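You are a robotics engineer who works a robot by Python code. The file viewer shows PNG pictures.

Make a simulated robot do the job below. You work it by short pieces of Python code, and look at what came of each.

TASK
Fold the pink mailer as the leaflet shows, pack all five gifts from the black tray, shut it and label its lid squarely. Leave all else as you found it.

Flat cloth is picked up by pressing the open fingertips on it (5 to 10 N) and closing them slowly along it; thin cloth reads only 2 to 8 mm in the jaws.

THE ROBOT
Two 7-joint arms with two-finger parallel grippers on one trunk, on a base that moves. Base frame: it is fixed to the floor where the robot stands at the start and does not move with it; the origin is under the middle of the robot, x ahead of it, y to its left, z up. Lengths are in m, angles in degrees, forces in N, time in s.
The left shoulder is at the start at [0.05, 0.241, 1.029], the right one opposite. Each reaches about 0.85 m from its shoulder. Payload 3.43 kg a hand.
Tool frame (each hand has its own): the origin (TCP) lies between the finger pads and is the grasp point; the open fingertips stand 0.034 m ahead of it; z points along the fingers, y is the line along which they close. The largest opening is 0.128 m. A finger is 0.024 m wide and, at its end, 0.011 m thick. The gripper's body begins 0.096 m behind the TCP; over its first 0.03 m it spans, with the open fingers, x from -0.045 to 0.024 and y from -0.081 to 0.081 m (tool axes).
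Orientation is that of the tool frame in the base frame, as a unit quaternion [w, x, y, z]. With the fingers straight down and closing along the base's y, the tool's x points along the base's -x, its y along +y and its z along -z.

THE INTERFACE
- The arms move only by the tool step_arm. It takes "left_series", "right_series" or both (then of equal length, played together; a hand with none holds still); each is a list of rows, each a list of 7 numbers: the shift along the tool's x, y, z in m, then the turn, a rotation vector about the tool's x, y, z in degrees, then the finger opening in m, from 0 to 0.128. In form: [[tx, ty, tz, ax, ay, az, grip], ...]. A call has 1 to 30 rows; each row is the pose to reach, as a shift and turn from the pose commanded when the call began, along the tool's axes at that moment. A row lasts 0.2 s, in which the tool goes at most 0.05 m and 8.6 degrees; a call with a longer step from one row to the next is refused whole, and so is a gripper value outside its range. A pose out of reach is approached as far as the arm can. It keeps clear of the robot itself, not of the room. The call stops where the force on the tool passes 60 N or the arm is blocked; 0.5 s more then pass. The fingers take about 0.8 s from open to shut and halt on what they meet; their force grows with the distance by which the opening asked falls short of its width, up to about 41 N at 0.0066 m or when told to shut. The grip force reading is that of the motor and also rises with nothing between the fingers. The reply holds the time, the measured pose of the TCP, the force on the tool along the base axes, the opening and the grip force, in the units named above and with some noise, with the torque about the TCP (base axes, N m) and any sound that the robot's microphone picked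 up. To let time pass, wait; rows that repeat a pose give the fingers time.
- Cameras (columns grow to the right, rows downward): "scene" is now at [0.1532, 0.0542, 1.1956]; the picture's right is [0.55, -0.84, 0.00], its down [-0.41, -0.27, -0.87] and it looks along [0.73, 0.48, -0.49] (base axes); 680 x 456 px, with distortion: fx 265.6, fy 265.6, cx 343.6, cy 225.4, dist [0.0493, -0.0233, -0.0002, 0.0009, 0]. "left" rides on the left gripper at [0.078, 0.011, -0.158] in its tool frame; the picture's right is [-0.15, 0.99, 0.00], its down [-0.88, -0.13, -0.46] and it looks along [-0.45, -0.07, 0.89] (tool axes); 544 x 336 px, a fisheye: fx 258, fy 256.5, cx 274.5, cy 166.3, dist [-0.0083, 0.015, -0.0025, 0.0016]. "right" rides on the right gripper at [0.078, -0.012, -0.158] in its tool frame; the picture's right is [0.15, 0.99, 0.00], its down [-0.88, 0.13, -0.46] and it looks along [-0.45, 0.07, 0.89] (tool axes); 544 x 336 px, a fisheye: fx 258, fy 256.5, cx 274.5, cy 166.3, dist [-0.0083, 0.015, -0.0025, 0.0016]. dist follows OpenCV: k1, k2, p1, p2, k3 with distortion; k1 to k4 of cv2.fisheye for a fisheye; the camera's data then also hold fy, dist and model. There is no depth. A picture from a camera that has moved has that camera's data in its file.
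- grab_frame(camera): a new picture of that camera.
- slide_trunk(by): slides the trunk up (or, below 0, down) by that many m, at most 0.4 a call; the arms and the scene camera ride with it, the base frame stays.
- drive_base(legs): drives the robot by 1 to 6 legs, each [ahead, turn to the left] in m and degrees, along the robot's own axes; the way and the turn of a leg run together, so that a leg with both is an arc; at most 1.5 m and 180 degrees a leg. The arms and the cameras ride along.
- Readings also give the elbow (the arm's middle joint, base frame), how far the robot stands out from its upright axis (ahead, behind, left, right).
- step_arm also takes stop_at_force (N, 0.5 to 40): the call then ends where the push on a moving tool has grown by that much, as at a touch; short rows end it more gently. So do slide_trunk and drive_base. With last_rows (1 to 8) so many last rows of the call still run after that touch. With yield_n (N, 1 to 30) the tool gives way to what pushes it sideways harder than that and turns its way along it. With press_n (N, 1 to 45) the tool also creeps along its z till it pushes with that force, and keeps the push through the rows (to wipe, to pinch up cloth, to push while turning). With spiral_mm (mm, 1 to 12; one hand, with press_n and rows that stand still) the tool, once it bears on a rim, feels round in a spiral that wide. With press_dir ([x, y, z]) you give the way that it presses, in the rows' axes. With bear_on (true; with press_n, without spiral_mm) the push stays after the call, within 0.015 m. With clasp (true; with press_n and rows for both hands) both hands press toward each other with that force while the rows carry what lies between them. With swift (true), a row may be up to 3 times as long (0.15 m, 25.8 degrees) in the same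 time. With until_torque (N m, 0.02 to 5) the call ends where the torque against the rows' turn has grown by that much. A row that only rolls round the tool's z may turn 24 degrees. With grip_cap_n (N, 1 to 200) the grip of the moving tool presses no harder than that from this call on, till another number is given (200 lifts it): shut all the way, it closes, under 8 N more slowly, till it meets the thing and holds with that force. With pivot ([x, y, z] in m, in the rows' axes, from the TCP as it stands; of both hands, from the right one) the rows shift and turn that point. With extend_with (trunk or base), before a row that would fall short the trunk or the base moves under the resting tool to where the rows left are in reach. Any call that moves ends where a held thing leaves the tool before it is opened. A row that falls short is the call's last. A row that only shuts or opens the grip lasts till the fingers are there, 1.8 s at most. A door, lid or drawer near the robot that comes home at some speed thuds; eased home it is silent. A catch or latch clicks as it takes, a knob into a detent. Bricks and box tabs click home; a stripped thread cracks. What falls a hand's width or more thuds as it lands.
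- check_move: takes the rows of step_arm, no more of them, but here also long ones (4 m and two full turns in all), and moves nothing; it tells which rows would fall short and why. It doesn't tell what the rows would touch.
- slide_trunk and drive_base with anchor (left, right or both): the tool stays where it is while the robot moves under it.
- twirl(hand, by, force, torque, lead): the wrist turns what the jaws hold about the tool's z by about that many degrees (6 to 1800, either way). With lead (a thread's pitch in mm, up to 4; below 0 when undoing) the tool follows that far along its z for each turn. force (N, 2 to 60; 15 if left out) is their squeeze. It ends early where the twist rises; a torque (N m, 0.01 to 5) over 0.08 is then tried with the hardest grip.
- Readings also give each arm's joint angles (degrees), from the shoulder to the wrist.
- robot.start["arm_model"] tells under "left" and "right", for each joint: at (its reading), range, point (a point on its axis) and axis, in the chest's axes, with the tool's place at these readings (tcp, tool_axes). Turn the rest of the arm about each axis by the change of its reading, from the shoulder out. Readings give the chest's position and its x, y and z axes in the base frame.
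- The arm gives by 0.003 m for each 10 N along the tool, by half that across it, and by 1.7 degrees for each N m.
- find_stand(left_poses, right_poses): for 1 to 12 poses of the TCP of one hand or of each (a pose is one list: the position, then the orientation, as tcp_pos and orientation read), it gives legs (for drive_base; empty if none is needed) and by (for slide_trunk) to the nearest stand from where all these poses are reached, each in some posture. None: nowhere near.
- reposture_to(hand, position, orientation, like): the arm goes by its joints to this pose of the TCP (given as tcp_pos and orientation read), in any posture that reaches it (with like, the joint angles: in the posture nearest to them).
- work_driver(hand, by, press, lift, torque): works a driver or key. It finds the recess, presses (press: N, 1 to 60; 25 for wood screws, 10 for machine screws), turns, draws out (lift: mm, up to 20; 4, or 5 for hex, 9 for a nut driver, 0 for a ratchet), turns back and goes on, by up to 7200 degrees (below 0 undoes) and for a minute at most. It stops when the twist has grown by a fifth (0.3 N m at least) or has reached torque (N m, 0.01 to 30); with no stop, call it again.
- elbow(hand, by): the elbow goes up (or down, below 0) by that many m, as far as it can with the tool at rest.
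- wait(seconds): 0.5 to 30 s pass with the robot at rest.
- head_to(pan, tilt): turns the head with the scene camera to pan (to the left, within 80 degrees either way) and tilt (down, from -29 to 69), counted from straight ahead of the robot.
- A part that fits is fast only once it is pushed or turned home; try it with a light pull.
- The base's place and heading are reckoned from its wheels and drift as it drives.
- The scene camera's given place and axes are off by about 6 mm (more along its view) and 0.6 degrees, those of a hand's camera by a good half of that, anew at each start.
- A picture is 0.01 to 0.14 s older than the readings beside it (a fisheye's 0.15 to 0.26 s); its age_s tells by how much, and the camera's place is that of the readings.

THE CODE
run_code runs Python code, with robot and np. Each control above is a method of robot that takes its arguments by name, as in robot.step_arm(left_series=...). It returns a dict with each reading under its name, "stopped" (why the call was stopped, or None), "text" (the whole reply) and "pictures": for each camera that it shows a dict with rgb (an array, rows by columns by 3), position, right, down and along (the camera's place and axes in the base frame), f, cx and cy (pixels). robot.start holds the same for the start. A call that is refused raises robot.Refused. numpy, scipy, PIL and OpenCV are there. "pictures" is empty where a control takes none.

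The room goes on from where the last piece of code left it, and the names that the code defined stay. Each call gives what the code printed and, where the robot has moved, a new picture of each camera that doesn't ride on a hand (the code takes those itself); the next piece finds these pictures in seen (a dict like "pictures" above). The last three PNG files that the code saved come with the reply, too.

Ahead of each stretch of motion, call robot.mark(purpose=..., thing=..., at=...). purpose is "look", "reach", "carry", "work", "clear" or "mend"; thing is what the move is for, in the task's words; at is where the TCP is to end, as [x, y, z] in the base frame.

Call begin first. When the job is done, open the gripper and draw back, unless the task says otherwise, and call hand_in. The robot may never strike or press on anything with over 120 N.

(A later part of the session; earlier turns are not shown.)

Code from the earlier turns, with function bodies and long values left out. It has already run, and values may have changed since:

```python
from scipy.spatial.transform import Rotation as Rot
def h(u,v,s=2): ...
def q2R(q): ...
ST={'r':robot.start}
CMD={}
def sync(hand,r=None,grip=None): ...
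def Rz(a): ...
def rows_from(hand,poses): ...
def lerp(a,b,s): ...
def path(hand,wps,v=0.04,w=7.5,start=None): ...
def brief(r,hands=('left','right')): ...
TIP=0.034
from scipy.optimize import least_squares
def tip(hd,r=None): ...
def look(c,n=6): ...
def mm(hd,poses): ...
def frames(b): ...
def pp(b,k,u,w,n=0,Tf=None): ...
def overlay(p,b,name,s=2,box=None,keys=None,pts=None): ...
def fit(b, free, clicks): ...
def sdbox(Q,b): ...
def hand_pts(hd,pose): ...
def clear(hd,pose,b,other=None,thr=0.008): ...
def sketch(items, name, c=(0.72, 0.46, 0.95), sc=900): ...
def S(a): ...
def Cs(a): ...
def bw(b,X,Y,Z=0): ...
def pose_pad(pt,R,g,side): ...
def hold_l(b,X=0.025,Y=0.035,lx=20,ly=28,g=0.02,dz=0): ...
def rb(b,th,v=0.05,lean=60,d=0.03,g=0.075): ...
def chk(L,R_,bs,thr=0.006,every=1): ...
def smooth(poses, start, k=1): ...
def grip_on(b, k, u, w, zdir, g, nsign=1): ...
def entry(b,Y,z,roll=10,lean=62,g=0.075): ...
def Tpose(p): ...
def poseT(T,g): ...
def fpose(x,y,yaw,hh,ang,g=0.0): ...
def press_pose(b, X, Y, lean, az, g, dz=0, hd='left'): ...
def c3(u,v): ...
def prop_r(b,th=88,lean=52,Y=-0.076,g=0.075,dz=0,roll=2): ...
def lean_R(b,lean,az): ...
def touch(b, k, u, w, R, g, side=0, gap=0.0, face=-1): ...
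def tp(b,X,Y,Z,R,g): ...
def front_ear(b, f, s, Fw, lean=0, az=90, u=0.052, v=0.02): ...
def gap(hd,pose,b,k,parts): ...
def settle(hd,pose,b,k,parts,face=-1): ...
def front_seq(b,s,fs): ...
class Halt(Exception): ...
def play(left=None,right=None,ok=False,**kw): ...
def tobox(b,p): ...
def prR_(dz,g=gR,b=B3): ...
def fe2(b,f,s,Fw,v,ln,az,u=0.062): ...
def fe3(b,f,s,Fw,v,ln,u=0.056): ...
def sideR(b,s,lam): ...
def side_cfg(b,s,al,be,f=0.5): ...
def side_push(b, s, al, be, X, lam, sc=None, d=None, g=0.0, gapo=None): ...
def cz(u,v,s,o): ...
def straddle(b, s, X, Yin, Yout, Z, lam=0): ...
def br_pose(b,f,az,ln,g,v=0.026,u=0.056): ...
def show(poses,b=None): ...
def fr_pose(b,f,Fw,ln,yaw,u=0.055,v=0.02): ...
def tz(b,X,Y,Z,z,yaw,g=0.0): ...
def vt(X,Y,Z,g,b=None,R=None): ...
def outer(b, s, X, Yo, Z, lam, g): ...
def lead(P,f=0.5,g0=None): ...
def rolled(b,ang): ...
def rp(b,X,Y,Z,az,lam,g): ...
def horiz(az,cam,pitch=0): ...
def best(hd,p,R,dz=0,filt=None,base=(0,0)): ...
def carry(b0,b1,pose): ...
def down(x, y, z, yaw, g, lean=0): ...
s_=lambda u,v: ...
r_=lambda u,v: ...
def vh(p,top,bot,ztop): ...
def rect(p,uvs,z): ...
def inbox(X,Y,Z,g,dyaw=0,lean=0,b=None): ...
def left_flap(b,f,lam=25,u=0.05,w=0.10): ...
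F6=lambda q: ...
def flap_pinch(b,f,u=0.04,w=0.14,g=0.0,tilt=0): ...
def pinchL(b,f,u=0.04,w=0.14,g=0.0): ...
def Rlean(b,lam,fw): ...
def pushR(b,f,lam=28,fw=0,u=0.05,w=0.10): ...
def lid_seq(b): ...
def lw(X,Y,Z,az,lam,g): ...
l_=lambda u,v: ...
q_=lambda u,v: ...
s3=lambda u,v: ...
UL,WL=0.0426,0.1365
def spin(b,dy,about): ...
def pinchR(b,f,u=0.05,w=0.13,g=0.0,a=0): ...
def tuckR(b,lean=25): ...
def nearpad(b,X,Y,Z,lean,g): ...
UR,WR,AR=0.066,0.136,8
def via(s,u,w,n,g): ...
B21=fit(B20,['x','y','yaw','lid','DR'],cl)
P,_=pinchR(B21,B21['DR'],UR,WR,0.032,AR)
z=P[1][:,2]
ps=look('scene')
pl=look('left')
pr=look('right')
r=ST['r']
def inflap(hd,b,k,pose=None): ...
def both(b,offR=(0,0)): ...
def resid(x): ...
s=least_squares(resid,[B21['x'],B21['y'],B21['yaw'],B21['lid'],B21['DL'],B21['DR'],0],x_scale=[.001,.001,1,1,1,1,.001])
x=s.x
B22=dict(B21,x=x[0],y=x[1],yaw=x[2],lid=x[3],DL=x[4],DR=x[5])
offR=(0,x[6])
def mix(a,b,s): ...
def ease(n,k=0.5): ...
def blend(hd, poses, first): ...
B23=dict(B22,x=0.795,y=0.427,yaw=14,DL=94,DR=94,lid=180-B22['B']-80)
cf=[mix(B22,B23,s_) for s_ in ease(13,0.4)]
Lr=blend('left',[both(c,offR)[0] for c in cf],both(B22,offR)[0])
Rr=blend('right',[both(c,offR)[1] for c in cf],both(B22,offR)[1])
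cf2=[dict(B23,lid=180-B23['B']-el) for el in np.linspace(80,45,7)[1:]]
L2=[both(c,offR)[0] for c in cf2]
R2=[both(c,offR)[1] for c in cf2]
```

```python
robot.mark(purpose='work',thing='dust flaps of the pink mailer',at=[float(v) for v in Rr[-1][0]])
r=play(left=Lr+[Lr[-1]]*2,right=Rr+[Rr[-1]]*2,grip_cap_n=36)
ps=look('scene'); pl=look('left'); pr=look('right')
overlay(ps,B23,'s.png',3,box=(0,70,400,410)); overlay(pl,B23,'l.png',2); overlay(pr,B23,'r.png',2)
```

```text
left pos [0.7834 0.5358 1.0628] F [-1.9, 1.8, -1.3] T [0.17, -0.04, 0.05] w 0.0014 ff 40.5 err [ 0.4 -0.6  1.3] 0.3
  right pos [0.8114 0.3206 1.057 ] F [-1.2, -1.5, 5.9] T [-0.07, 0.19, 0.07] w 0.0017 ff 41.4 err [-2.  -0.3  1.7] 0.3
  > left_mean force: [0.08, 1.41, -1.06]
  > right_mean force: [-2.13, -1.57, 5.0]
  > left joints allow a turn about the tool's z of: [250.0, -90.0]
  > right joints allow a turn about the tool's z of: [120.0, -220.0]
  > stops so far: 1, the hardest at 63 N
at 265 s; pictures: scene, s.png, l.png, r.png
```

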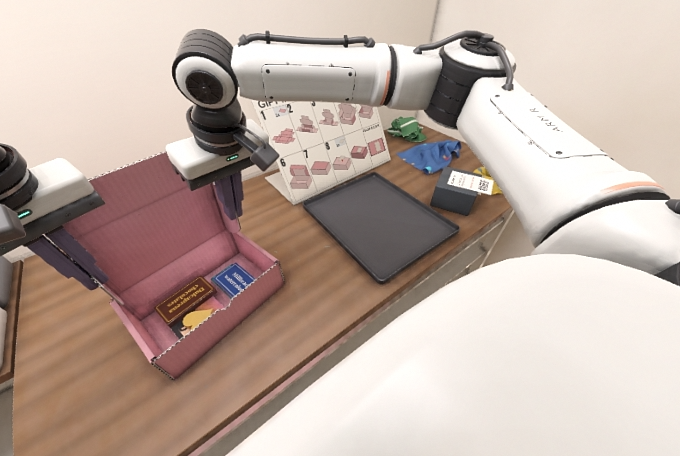

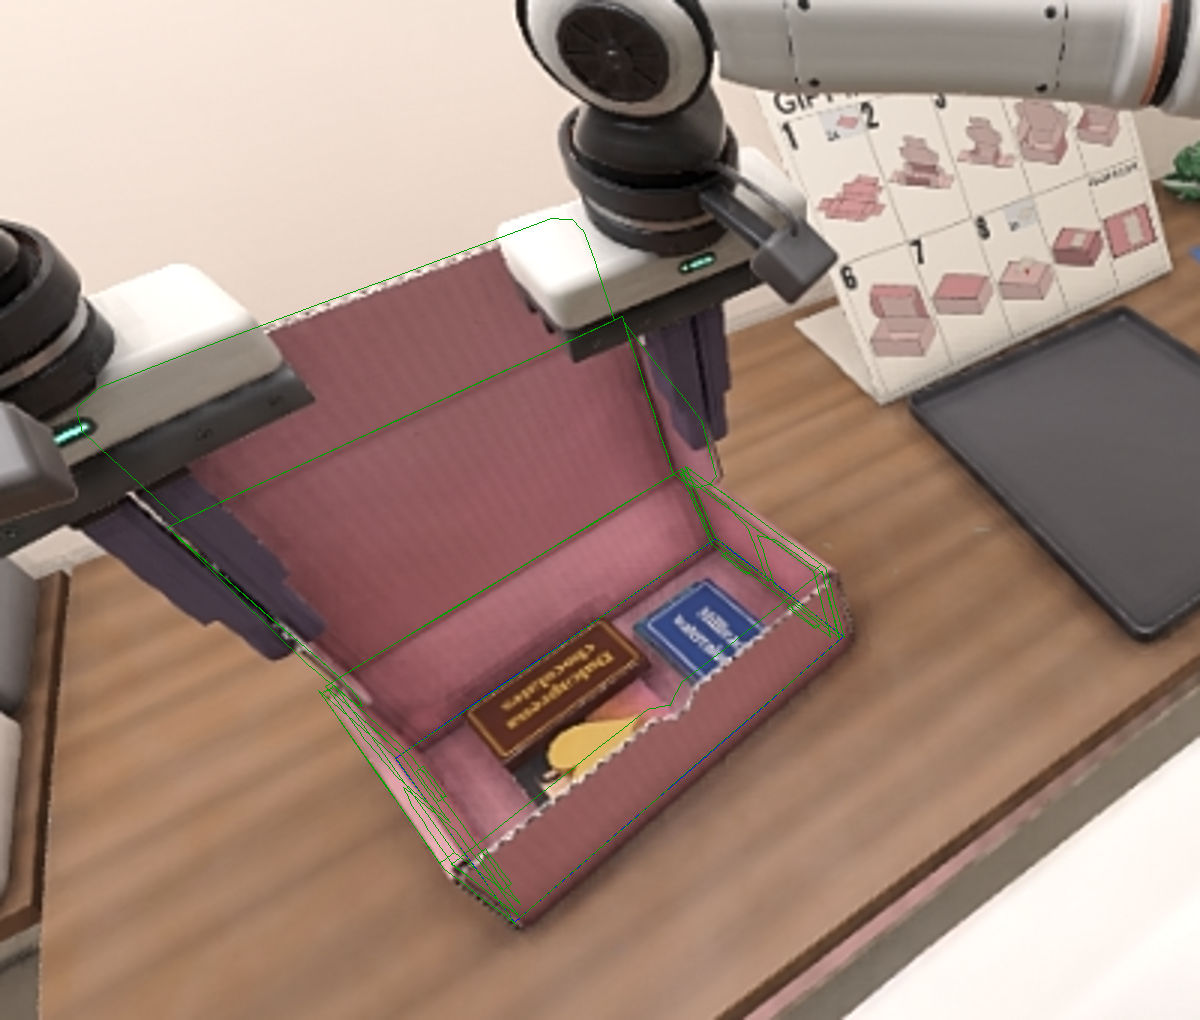

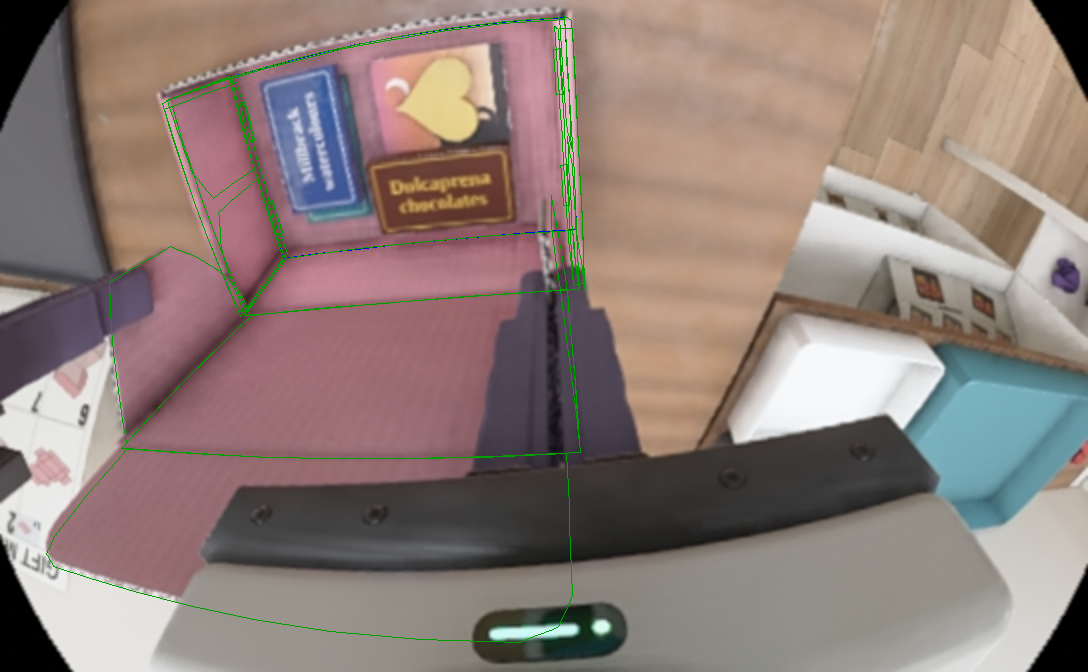

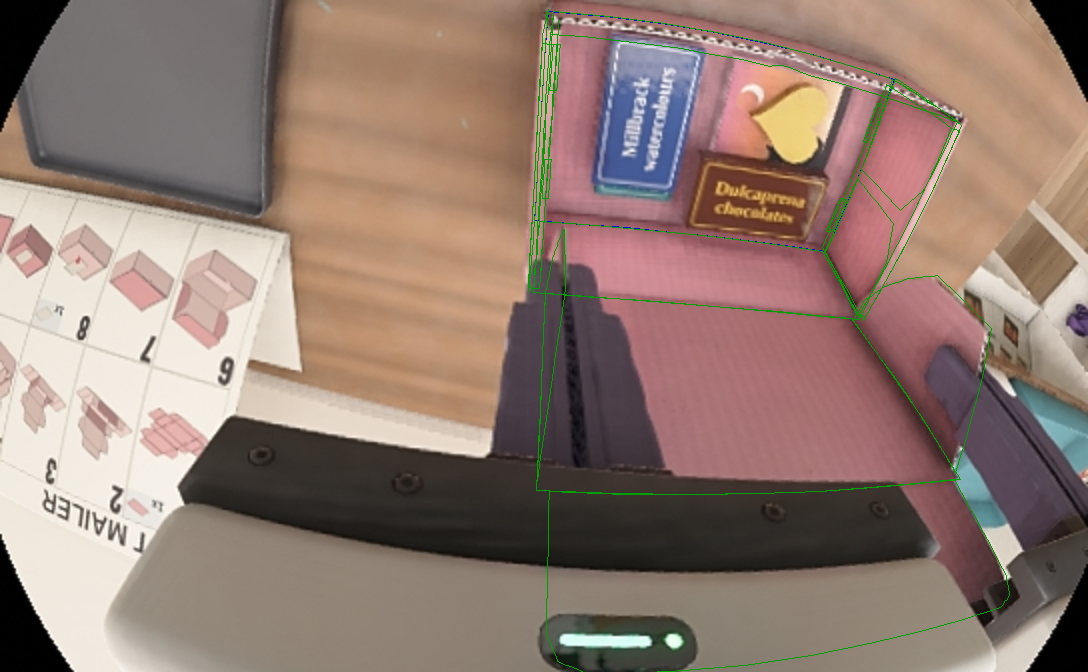

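```python
R2=[(p[0]+np.array([0,0,0.0015]),p[1],p[2]) for p in R2]
robot.mark(purpose='work',thing='lid of the pink mailer',at=[float(v) for v in R2[-1][0]])
r=play(left=L2+[L2[-1]]*2,right=R2+[R2[-1]]*2)
B24=dict(cf2[-1]); 
B24=dict(B24,B=86,lid=B24['lid']+B24['B']-86); d=Rz(14)@np.array([-0.083*(Cs(86)-Cs(89.26)),0,0]); B24['x']+=d[0]; B24['y']+=d[1]
ps=look('scene'); pl=look('left'); pr=look('right')
overlay(ps,B24,'s.png',3,box=(0,70,400,410)); overlay(pl,B24,'l.png',2); overlay(pr,B24,'r.png',2)
print(r['left_joint angles'],r['right_joint angles'],r['left_elbow'],r['right_elbow'])
```

```text
left pos [0.7262 0.5231 1.0022] F [1.6, 0.4, 3.7] T [0.07, -0.13, 0.01] w 0.0014 ff 40.4 err [2.4 1.5 1.2] 0.4
  right pos [0.7603 0.3077 0.9855] F [-0.9, -1.7, 1.1] T [0.04, -0.27, -0.02] w 0.0017 ff 41.1 err [-1.4 -0.3  1.1] 0.6
  > left_mean force: [1.17, 0.97, 3.38]
  > right_mean force: [-0.82, -1.83, 0.54]
  > left joints allow a turn about the tool's z of: [280.0, -70.0]
  > right joints allow a turn about the tool's z of: [160.0, -300.0]
  > stops so far: 1, the hardest at 63 N
[102.7, 18.2, -110.6, 122.6, 51.6, -91.9, 126.1] [82.9, 50.2, -102.1, 131.5, 20.5, -68.8, 90.1] [0.5997, 0.764, 1.2736] [0.5275, -0.0247, 1.1842]
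at 267 s; pictures: scene, s.png, l.png, r.png
```

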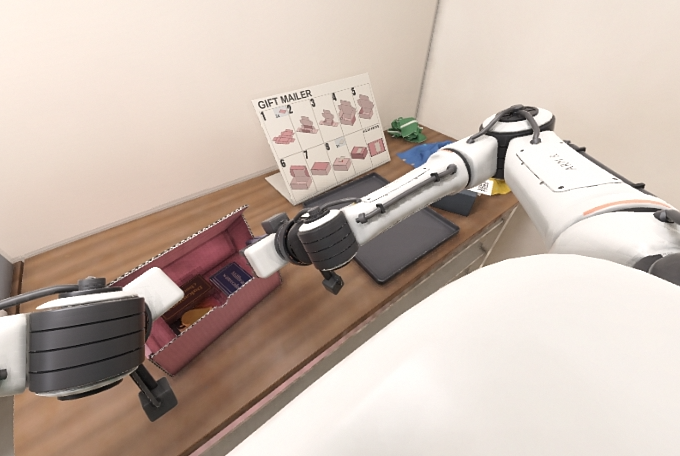

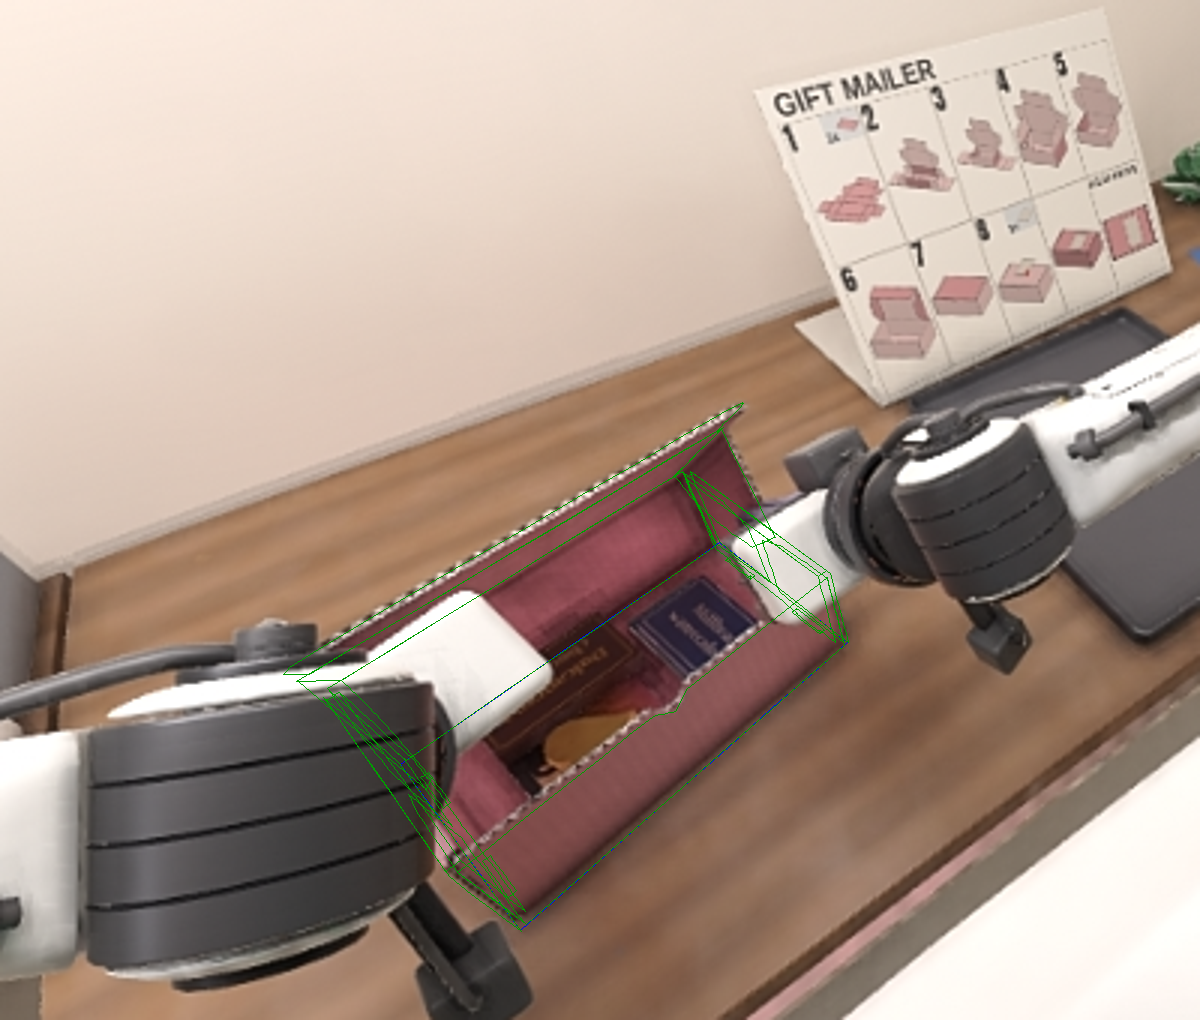

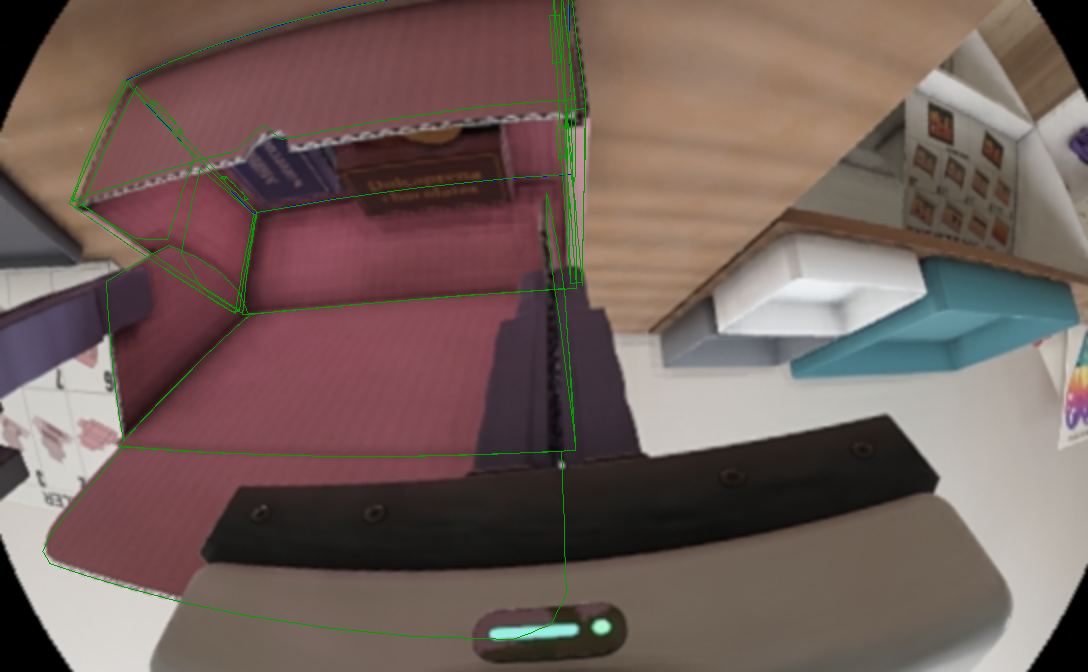

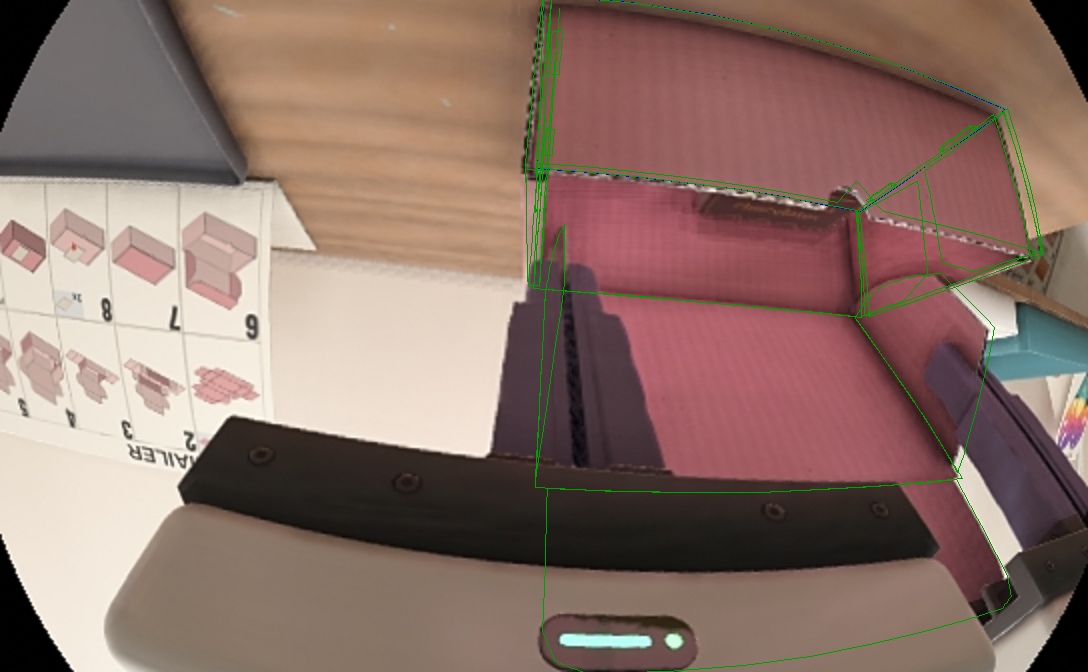

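```python
o=(0,70)
cl=[(pl,('F',0.072,0),h(272,131)),(pl,('F',0.083,0.1195),h(80,207)),(pl,('F',0.083,-0.1195),h(574,115)),(pl,('F',0,0.1195),h(133,84)),(pl,('lid',0.154,-0.112),h(122,440)),(pl,('lid',0,-0.112),h(247,314)),
    (pr,('F',0.083,0.1195),h(541,172)),(pr,('F',0.072,0),h(845,189)),(pr,('F',0.083,-0.1195),h(1026,258)),(pr,('F',0,-0.1195),h(996,115)),(pr,('lid',0,0.112),h(858,316)),(pr,('lid',0.154,0.112),h(958,478)),
    (ps,('F',0.083,-0.1195),cz(455,862,3,o)),(ps,('F',0.072,0),cz(672,711,3,o)),(ps,('T',0.072,-0.103),cz(742,408,3,o))]
B25=fit(B24,['x','y','yaw','B','lid','F'],cl); print('el',180-B25['B']-B25['lid'])
B25b=fit(B24,['x','y','yaw','B','lid','F','z','pitch'],cl)
r=ST['r']
for hd,k in (('left','DL'),('right','DR')):
    p,R=inflap(hd,B25,k); print(hd,np.round(p,4)); print(np.round(R,3))
overlay(ps,B25,'s.png',3,box=(0,70,400,410)); overlay(pl,B25,'l.png',2); overlay(pr,B25,'r.png',2)
```

```text
{'x': np.float64(0.7955), 'y': np.float64(0.4264), 'yaw': np.float64(13.5325), 'B': np.float64(87.9135), 'lid': np.float64(47.7507), 'F': np.float64(89.9132)} res [1.8 0.1 0.7 0.2 2.9 1.5 2.5 1.2 2.  1.1 3.9 0.9 1.6 2.1 1.1]
el 44.335739535269575
{'x': np.float64(0.7955), 'y': np.float64(0.4265), 'yaw': np.float64(13.5571), 'B': np.float64(88.4986), 'lid': np.float64(47.2881), 'F': np.float64(89.4714), 'z': np.float64(0.8508), 'pitch': np.float64(0.4557)} res [1.8 0.2 0.6 0.2 2.1 1.6 2.5 1.2 1.9 1.2 3.8 1.4 1.5 2.1 1. ]
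left [ 0.0404 -0.1382 -0.001 ]
[[ 1.     0.011  0.01 ]
 [-0.01  -0.002  1.   ]
 [ 0.011 -1.    -0.001]]
right [0.0645 0.1389 0.0003]
[[ 0.991  0.002 -0.133]
 [-0.133 -0.002 -0.991]
 [-0.002  1.    -0.002]]
at 267 s; pictures: s.png, l.png, r.png
```

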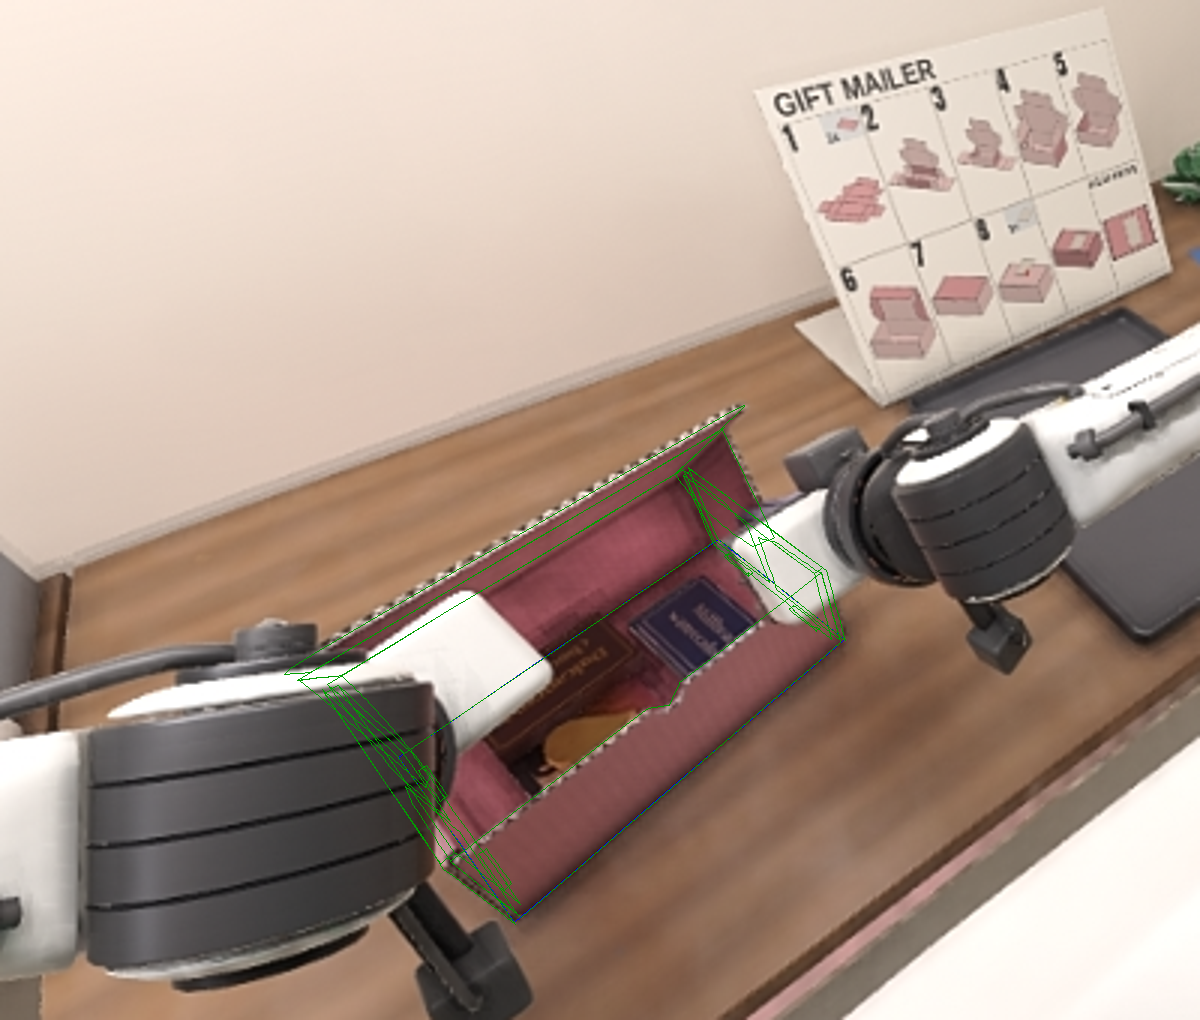

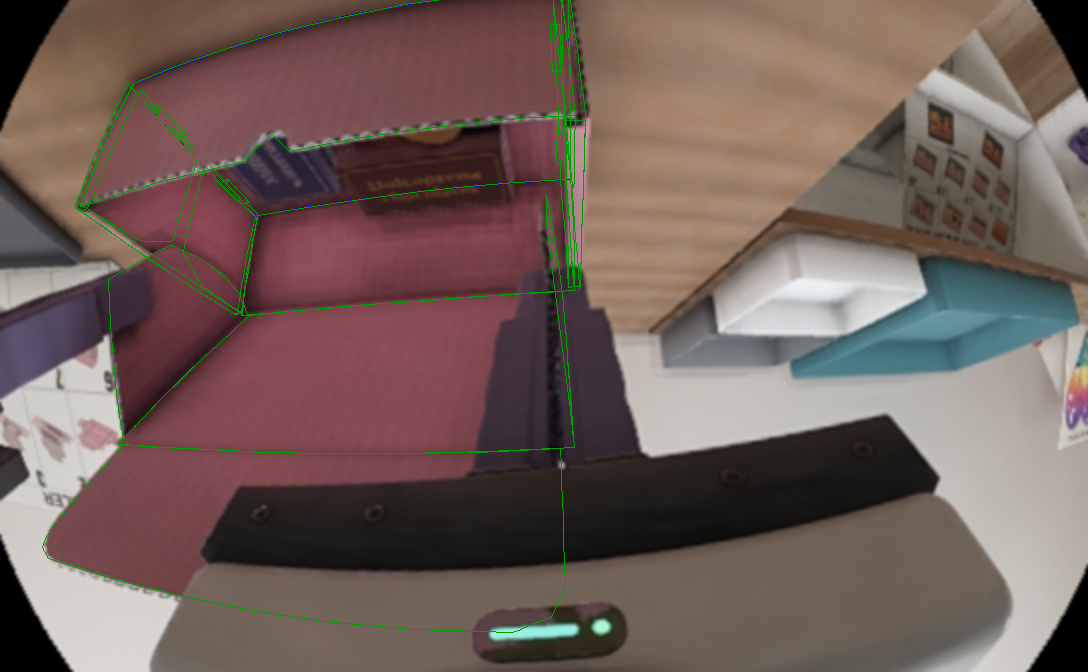

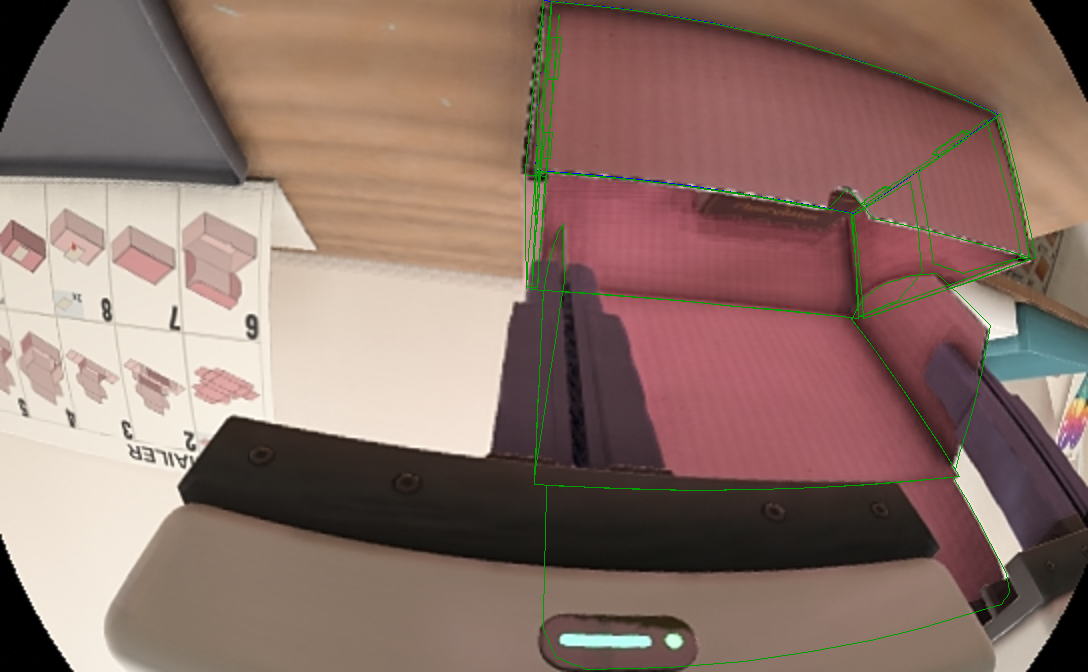

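```python
GT=0.070; UC=0.058
def onT(b,lean,u=UC,Y=0.0,gap=0.0,g=GT):
    R=tuckR(b,lean); T=frames(b)['T']; n=T[:3,2]     # n: inward normal
    yd=Rz(b['yaw'])@np.array([Cs(lean),0,S(lean)]); sy=np.sign(R[:,1]@yd)
    w=Y*np.sign(T[:3,1]@(Rz(b['yaw'])@[0,1,0]))
    c=pp(b,'T',u,w)-n*(0.0015+gap+max(0,-0.011*(yd@n)))
    return (c-R@np.array([0,-sy*g/2,TIP]),R,g)
b=dict(B25,DL=89.5)
print(np.round(Rz(-b['yaw'])@frames(b)['T'][:3,2],2))
sync('left',ST['r'],grip=0.0)
c=tuple(CMD['left']); Yd=Rz(b['yaw'])@np.array([0,1.,0]); z=c[1][:,2]
pre=onT(b,14,gap=0.012)
def via(s,X,Y,Z,g): return tp(b,X,Y,Z,lerp(c,pre,s)[1],g)
print(np.round(tobox(b,tip('left')),4))
A=[(c[0]+Yd*0.001,c[1],0.016),(c[0]+Yd*0.003-z*0.018,c[1],0.018),(c[0]+Yd*0.005-z*0.040,c[1],0.018)]
wps=[via(0.08,-0.066,0.140,0.170,0.020),via(0.25,-0.066,0.160,0.205,0.03),via(0.5,-0.058,0.145,0.250,0.06),via(0.75,-0.045,0.085,0.266,GT),via(0.93,-0.036,0.025,0.262,GT),pre]
Lr=A+smooth(path('left',wps,0.04,8.2,start=A[-1]),A[-1],1)
Ts=[0,9,18,27,36,44]
cfT=[dict(b,T=t) for t in Ts]
LT=[onT(cc,float(np.interp(cc['T'],[0,44],[12,3]))) for cc in cfT]
show(Lr+LT,b)
for i,(l,cc) in enumerate(zip(Lr+LT,[b]*len(Lr)+cfT)):
    print(i,clear('left',l,cc,CMD['right'],0.008),{k:v for k,v in clear('right',CMD['right'],cc,None,0.012).items() if '/T' in k})
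print(robot.check_move(left_series=rows_from('left',Lr+LT))['text']); print(mm('left',(Lr+LT)[::2]))
```

```text
[-0.7  -0.   -0.72]
[-0.0207  0.1102  0.1267]
 tip [-21. 111. 127.] z [ 0.71  0.   -0.71] x [-0.7  -0.08 -0.71] g 0.016
 tip [-33. 113. 139.] z [ 0.71  0.   -0.71] x [-0.7  -0.08 -0.71] g 0.018
 tip [-49. 115. 155.] z [ 0.71  0.   -0.71] x [-0.7  -0.08 -0.71] g 0.018
 tip [-62. 135. 169.] z [ 0.68 -0.03 -0.73] x [-0.73  0.04 -0.68] g 0.02
 tip [-66. 147. 182.] z [ 0.66 -0.05 -0.75] x [-0.74  0.14 -0.66] g 0.023
 tip [-66. 153. 193.] z [ 0.64 -0.07 -0.77] x [-0.74  0.23 -0.64] g 0.027
 tip [-65. 157. 205.] z [ 0.61 -0.09 -0.79] x [-0.73  0.32 -0.6 ] g 0.031
 tip [-64. 156. 216.] z [ 0.58 -0.1  -0.8 ] x [-0.71  0.42 -0.57] g 0.037
 tip [-62. 152. 227.] z [ 0.55 -0.11 -0.83] x [-0.68  0.51 -0.53] g 0.045
 tip [-60. 149. 239.] z [ 0.52 -0.12 -0.84] x [-0.65  0.59 -0.48] g 0.052
 tip [-58. 142. 248.] z [ 0.49 -0.12 -0.86] x [-0.6   0.67 -0.43] g 0.059
 tip [-55. 130. 254.] z [ 0.46 -0.12 -0.88] x [-0.55  0.75 -0.38] g 0.062
 tip [-52. 115. 258.] z [ 0.42 -0.11 -0.9 ] x [-0.48  0.81 -0.33] g 0.065
 tip [-48. 100. 262.] z [ 0.39 -0.1  -0.92] x [-0.42  0.87 -0.27] g 0.068
 tip [-45.  84. 265.] z [ 0.36 -0.09 -0.93] x [-0.34  0.91 -0.22] g 0.069
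 tip [-42.  65. 265.] z [ 0.33 -0.07 -0.94] x [-0.26  0.95 -0.16] g 0.07
 tip [-39.  45. 263.] z [ 0.3  -0.05 -0.95] x [-0.18  0.98 -0.11] g 0.07
 tip [-33.  24. 261.] z [ 0.27 -0.03 -0.96] x [-0.1   0.99 -0.06] g 0.07
 tip [-19.   0. 256.] z [ 0.24  0.   -0.97] x [-0.  1.  0.] g 0.07
 tip [-28.   0. 246.] z [ 0.21  0.   -0.98] x [-0.  1.  0.] g 0.07
 tip [-35.   0. 238.] z [ 0.18 -0.   -0.98] x [-0.  1.  0.] g 0.07
 tip [-42.   0. 228.] z [ 0.14 -0.   -0.99] x [-0.  1.  0.] g 0.07
 tip [-47.   0. 217.] z [ 0.11  0.   -0.99] x [-0.  1.  0.] g 0.07
 tip [-50.  -0. 206.] z [ 0.08  0.   -1.  ] x [-0.  1.  0.] g 0.07
 tip [-51.   0. 195.] z [ 0.05  0.   -1.  ] x [-0.  1.  0.] g 0.07
0 {'f+1/DL': 4.3, 'f+2/DL': 6.1, 'f-1/DL': 6.6, 'f-2/DL': 6.6, 'block/T': 7.8} {}
1 {'f+1/DL': 7.3, 'f-1/DL': 5.6} {}
2 {'f-1/DL': 5.8} {}
3 {} {}
4 {} {}
5 {} {}
6 {} {}
7 {} {}
8 {} {}
9 {'f-1/T': 3.9} {}
10 {'f-1/T': 1.8} {}
11 {'f-1/T': 0.4} {}
12 {'f-1/T': 0.3} {}
13 {'f-1/T': 2.4} {}
14 {'f-1/T': 4.8} {}
15 {'f-1/T': 4.8} {}
16 {'f-1/T': 3.8} {}
17 {'f-1/T': 4.6} {}
18 {} {}
19 {'f-1/T': 0.0} {}
20 {'f-1/T': 0.8} {}
21 {'f-1/T': 0.3} {}
22 {'f-1/T': 0.0} {}
23 {'f-1/T': 0.1} {}
24 {'f-1/T': 0.1} {'f+3/T': 5.5, 'f-3/T': 10.3}
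every row is in reach
[20, 15, 7, 7, 12, 18, 28, 35, 35, 25, 25, 25, 25]
at 267 s; pictures: scene
```

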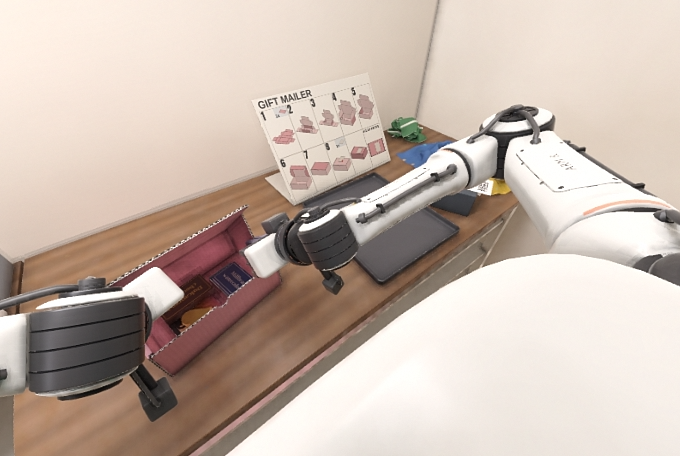

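```python
wps=[via(0.08,-0.062,0.142,0.168,0.020),via(0.25,-0.050,0.160,0.205,0.03),via(0.5,-0.030,0.148,0.252,0.06),via(0.75,-0.024,0.085,0.268,GT),via(0.92,-0.022,0.028,0.266,GT),pre]
Lr=A+smooth(path('left',wps,0.04,8.3,start=A[-1]),A[-1],1)
for i,(l,cc) in enumerate(zip(Lr,[b]*len(Lr))):
    a=clear('left',l,cc,CMD['right'],0.012)
    if a: print(i,a)
print(len(Lr),robot.check_move(left_series=rows_from('left',Lr+LT))['text']); print(mm('left',(Lr+LT)[::2]))
```

```text
0 {'f+1/DL': 4.3, 'f+2/DL': 6.1, 'f-1/DL': 6.6, 'f-2/DL': 6.6, 'body/T': 9.9, 'block/T': 7.8}
1 {'f+1/DL': 7.3, 'f-1/DL': 5.6}
2 {'f-1/DL': 5.8}
10 {'f-1/T': 8.8}
11 {'f-1/T': 11.2}
17 every row is in reach
[20, 15, 8, 10, 17, 29, 35, 36, 25, 25, 25, 25]
at 267 s; pictures: scene
```

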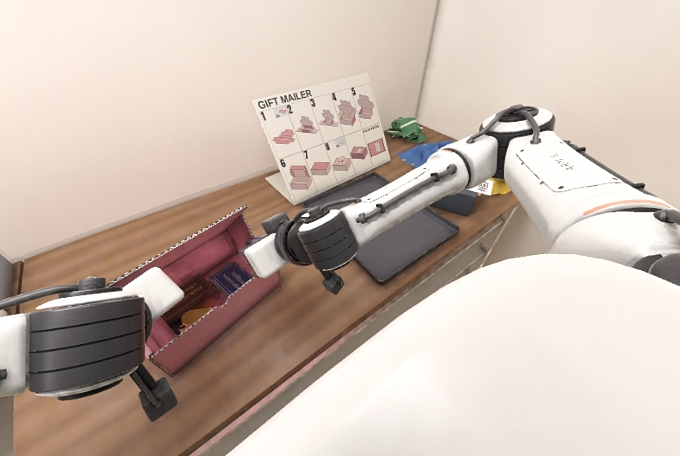

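```python
Lr[0]=(c[0],c[1],0.016)
robot.mark(purpose='reach',thing='tuck flap of the pink mailer',at=[float(v) for v in pre[0]])
r=play(left=Lr+[Lr[-1]]*2); brief(r,('right',))
ps=look('scene'); pl=look('left'); pr=look('right')
overlay(ps,b,'s.png',3,box=(0,70,400,410)); overlay(pl,b,'l.png',2); overlay(pr,b,'r.png',2)
```

```text
left pos [0.7691 0.4132 1.1379] F [0.3, -0.2, 0.0] T [-0.01, -0.02, -0.01] w 0.0695 ff 0.1 err [ 0.5 -6.8 -2.5] 0.4
  > left_mean force: [0.43, 0.04, 0.02]
  > right_mean force: [-0.31, -0.38, 2.37]
  > left joints allow a turn about the tool's z of: [160.0, -180.0]
  > stops so far: 1, the hardest at 63 N
  right pos [0.7602 0.3076 0.9851] F [-0.3, -1.2, 1.7] T [-0.01, -0.11, 0.04] w 0.0017 ff 40.7 err [-1.5 -0.4  0.7] 0.5
  > left_mean force: [0.43, 0.04, 0.02]
  > right_mean force: [-0.31, -0.38, 2.37]
  > left joints allow a turn about the tool's z of: [160.0, -180.0]
  > stops so far: 1, the hardest at 63 N
at 272 s; pictures: scene, s.png, l.png, r.png
```

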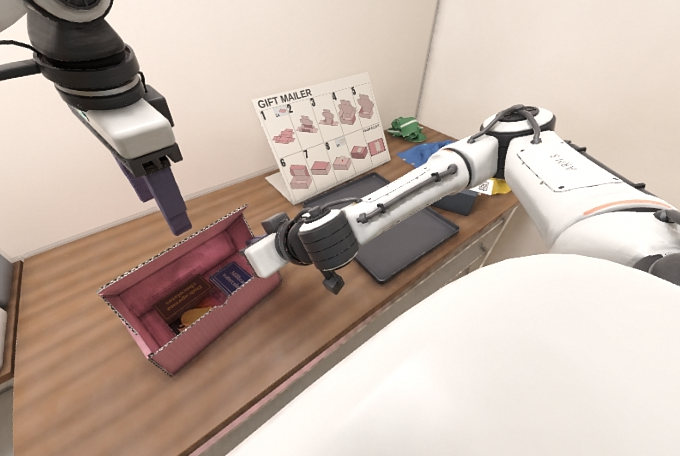

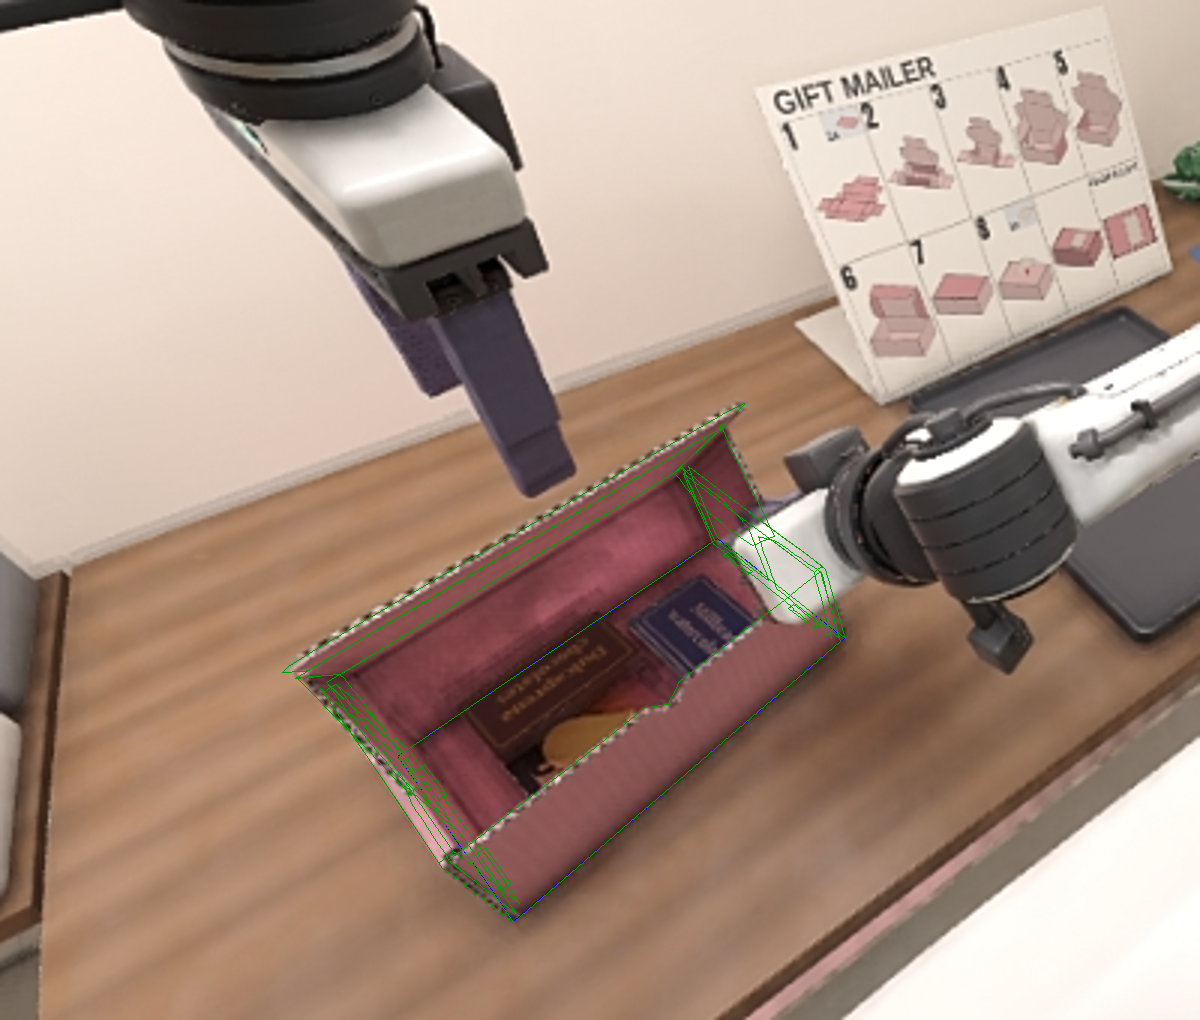

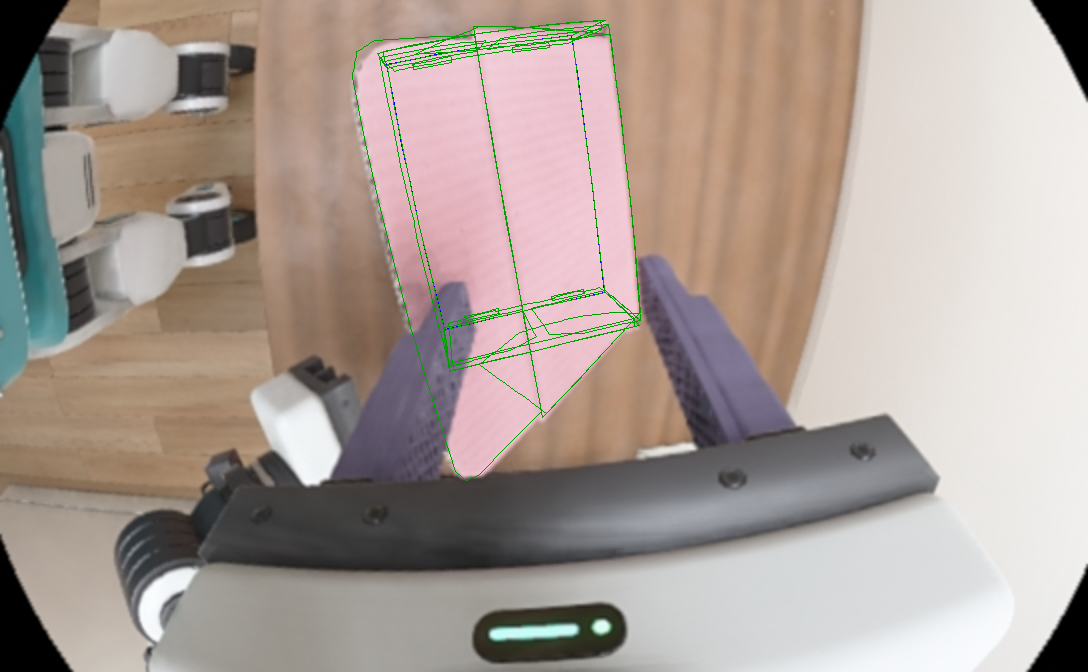

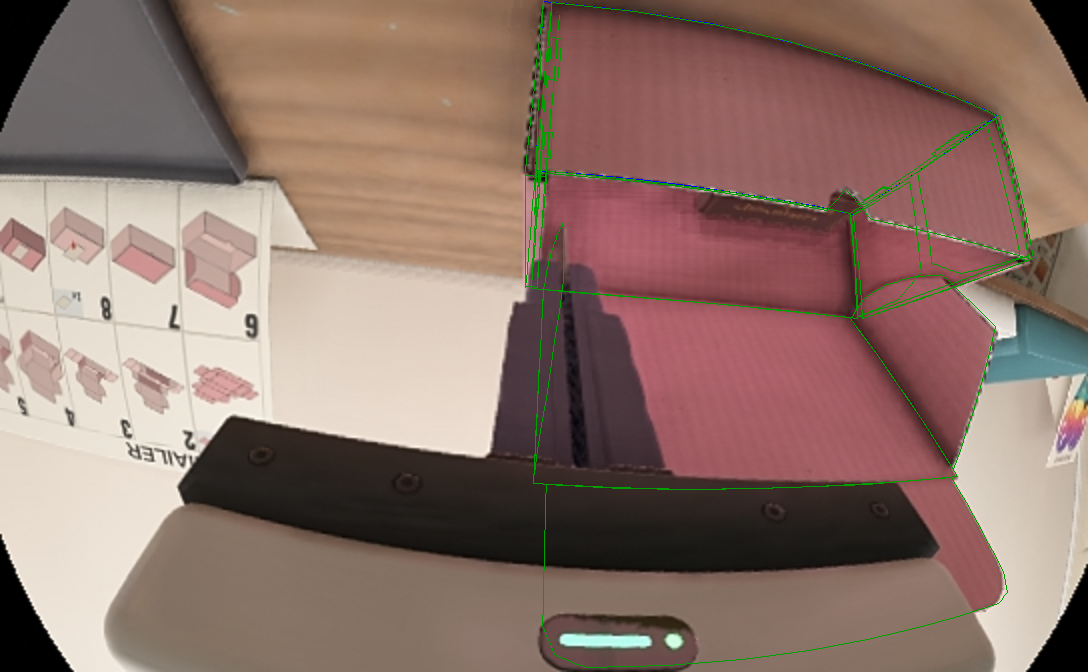

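```python
sync('left',ST['r'],grip=GT)
YT=-0.006
Ts=[0,9,18,27,36,45]
cfT=[dict(b,T=t) for t in Ts]
LT=[onT(cc,float(np.interp(cc['T'],[0,45],[12,3])),Y=YT) for cc in cfT]
robot.mark(purpose='work',thing='tuck flap of the pink mailer',at=[float(v) for v in LT[-1][0]])
r=play(left=LT+[LT[-1]]*3); brief(r,('right',))
B26=cfT[-1]
ps=look('scene'); pl=look('left'); pr=look('right')
overlay(ps,B26,'s.png',3,box=(0,70,400,410)); overlay(pl,B26,'l.png',2); overlay(pr,B26,'r.png',2)
```

```text
left pos [0.7464 0.4103 1.0838] F [3.6, 0.2, 3.8] T [-0.03, 0.08, 0.04] w 0.0693 ff 0.0 err [0.7 2.  4.7] 0.3
  > left_mean force: [3.69, 0.1, 3.67]
  > right_mean force: [-2.28, -0.48, -0.11]
  > left joints allow a turn about the tool's z of: [160.0, -200.0]
  > stops so far: 1, the hardest at 63 N
  right pos [0.7577 0.3087 0.9835] F [-1.7, -0.4, 1.1] T [0.07, -0.46, 0.08] w 0.0017 ff 41.0 err [-4.   0.7 -0.9] 0.8
  > left_mean force: [3.69, 0.1, 3.67]
  > right_mean force: [-2.28, -0.48, -0.11]
  > left joints allow a turn about the tool's z of: [160.0, -200.0]
  > stops so far: 1, the hardest at 63 N
at 274 s; pictures: scene, s.png, l.png, r.png
```

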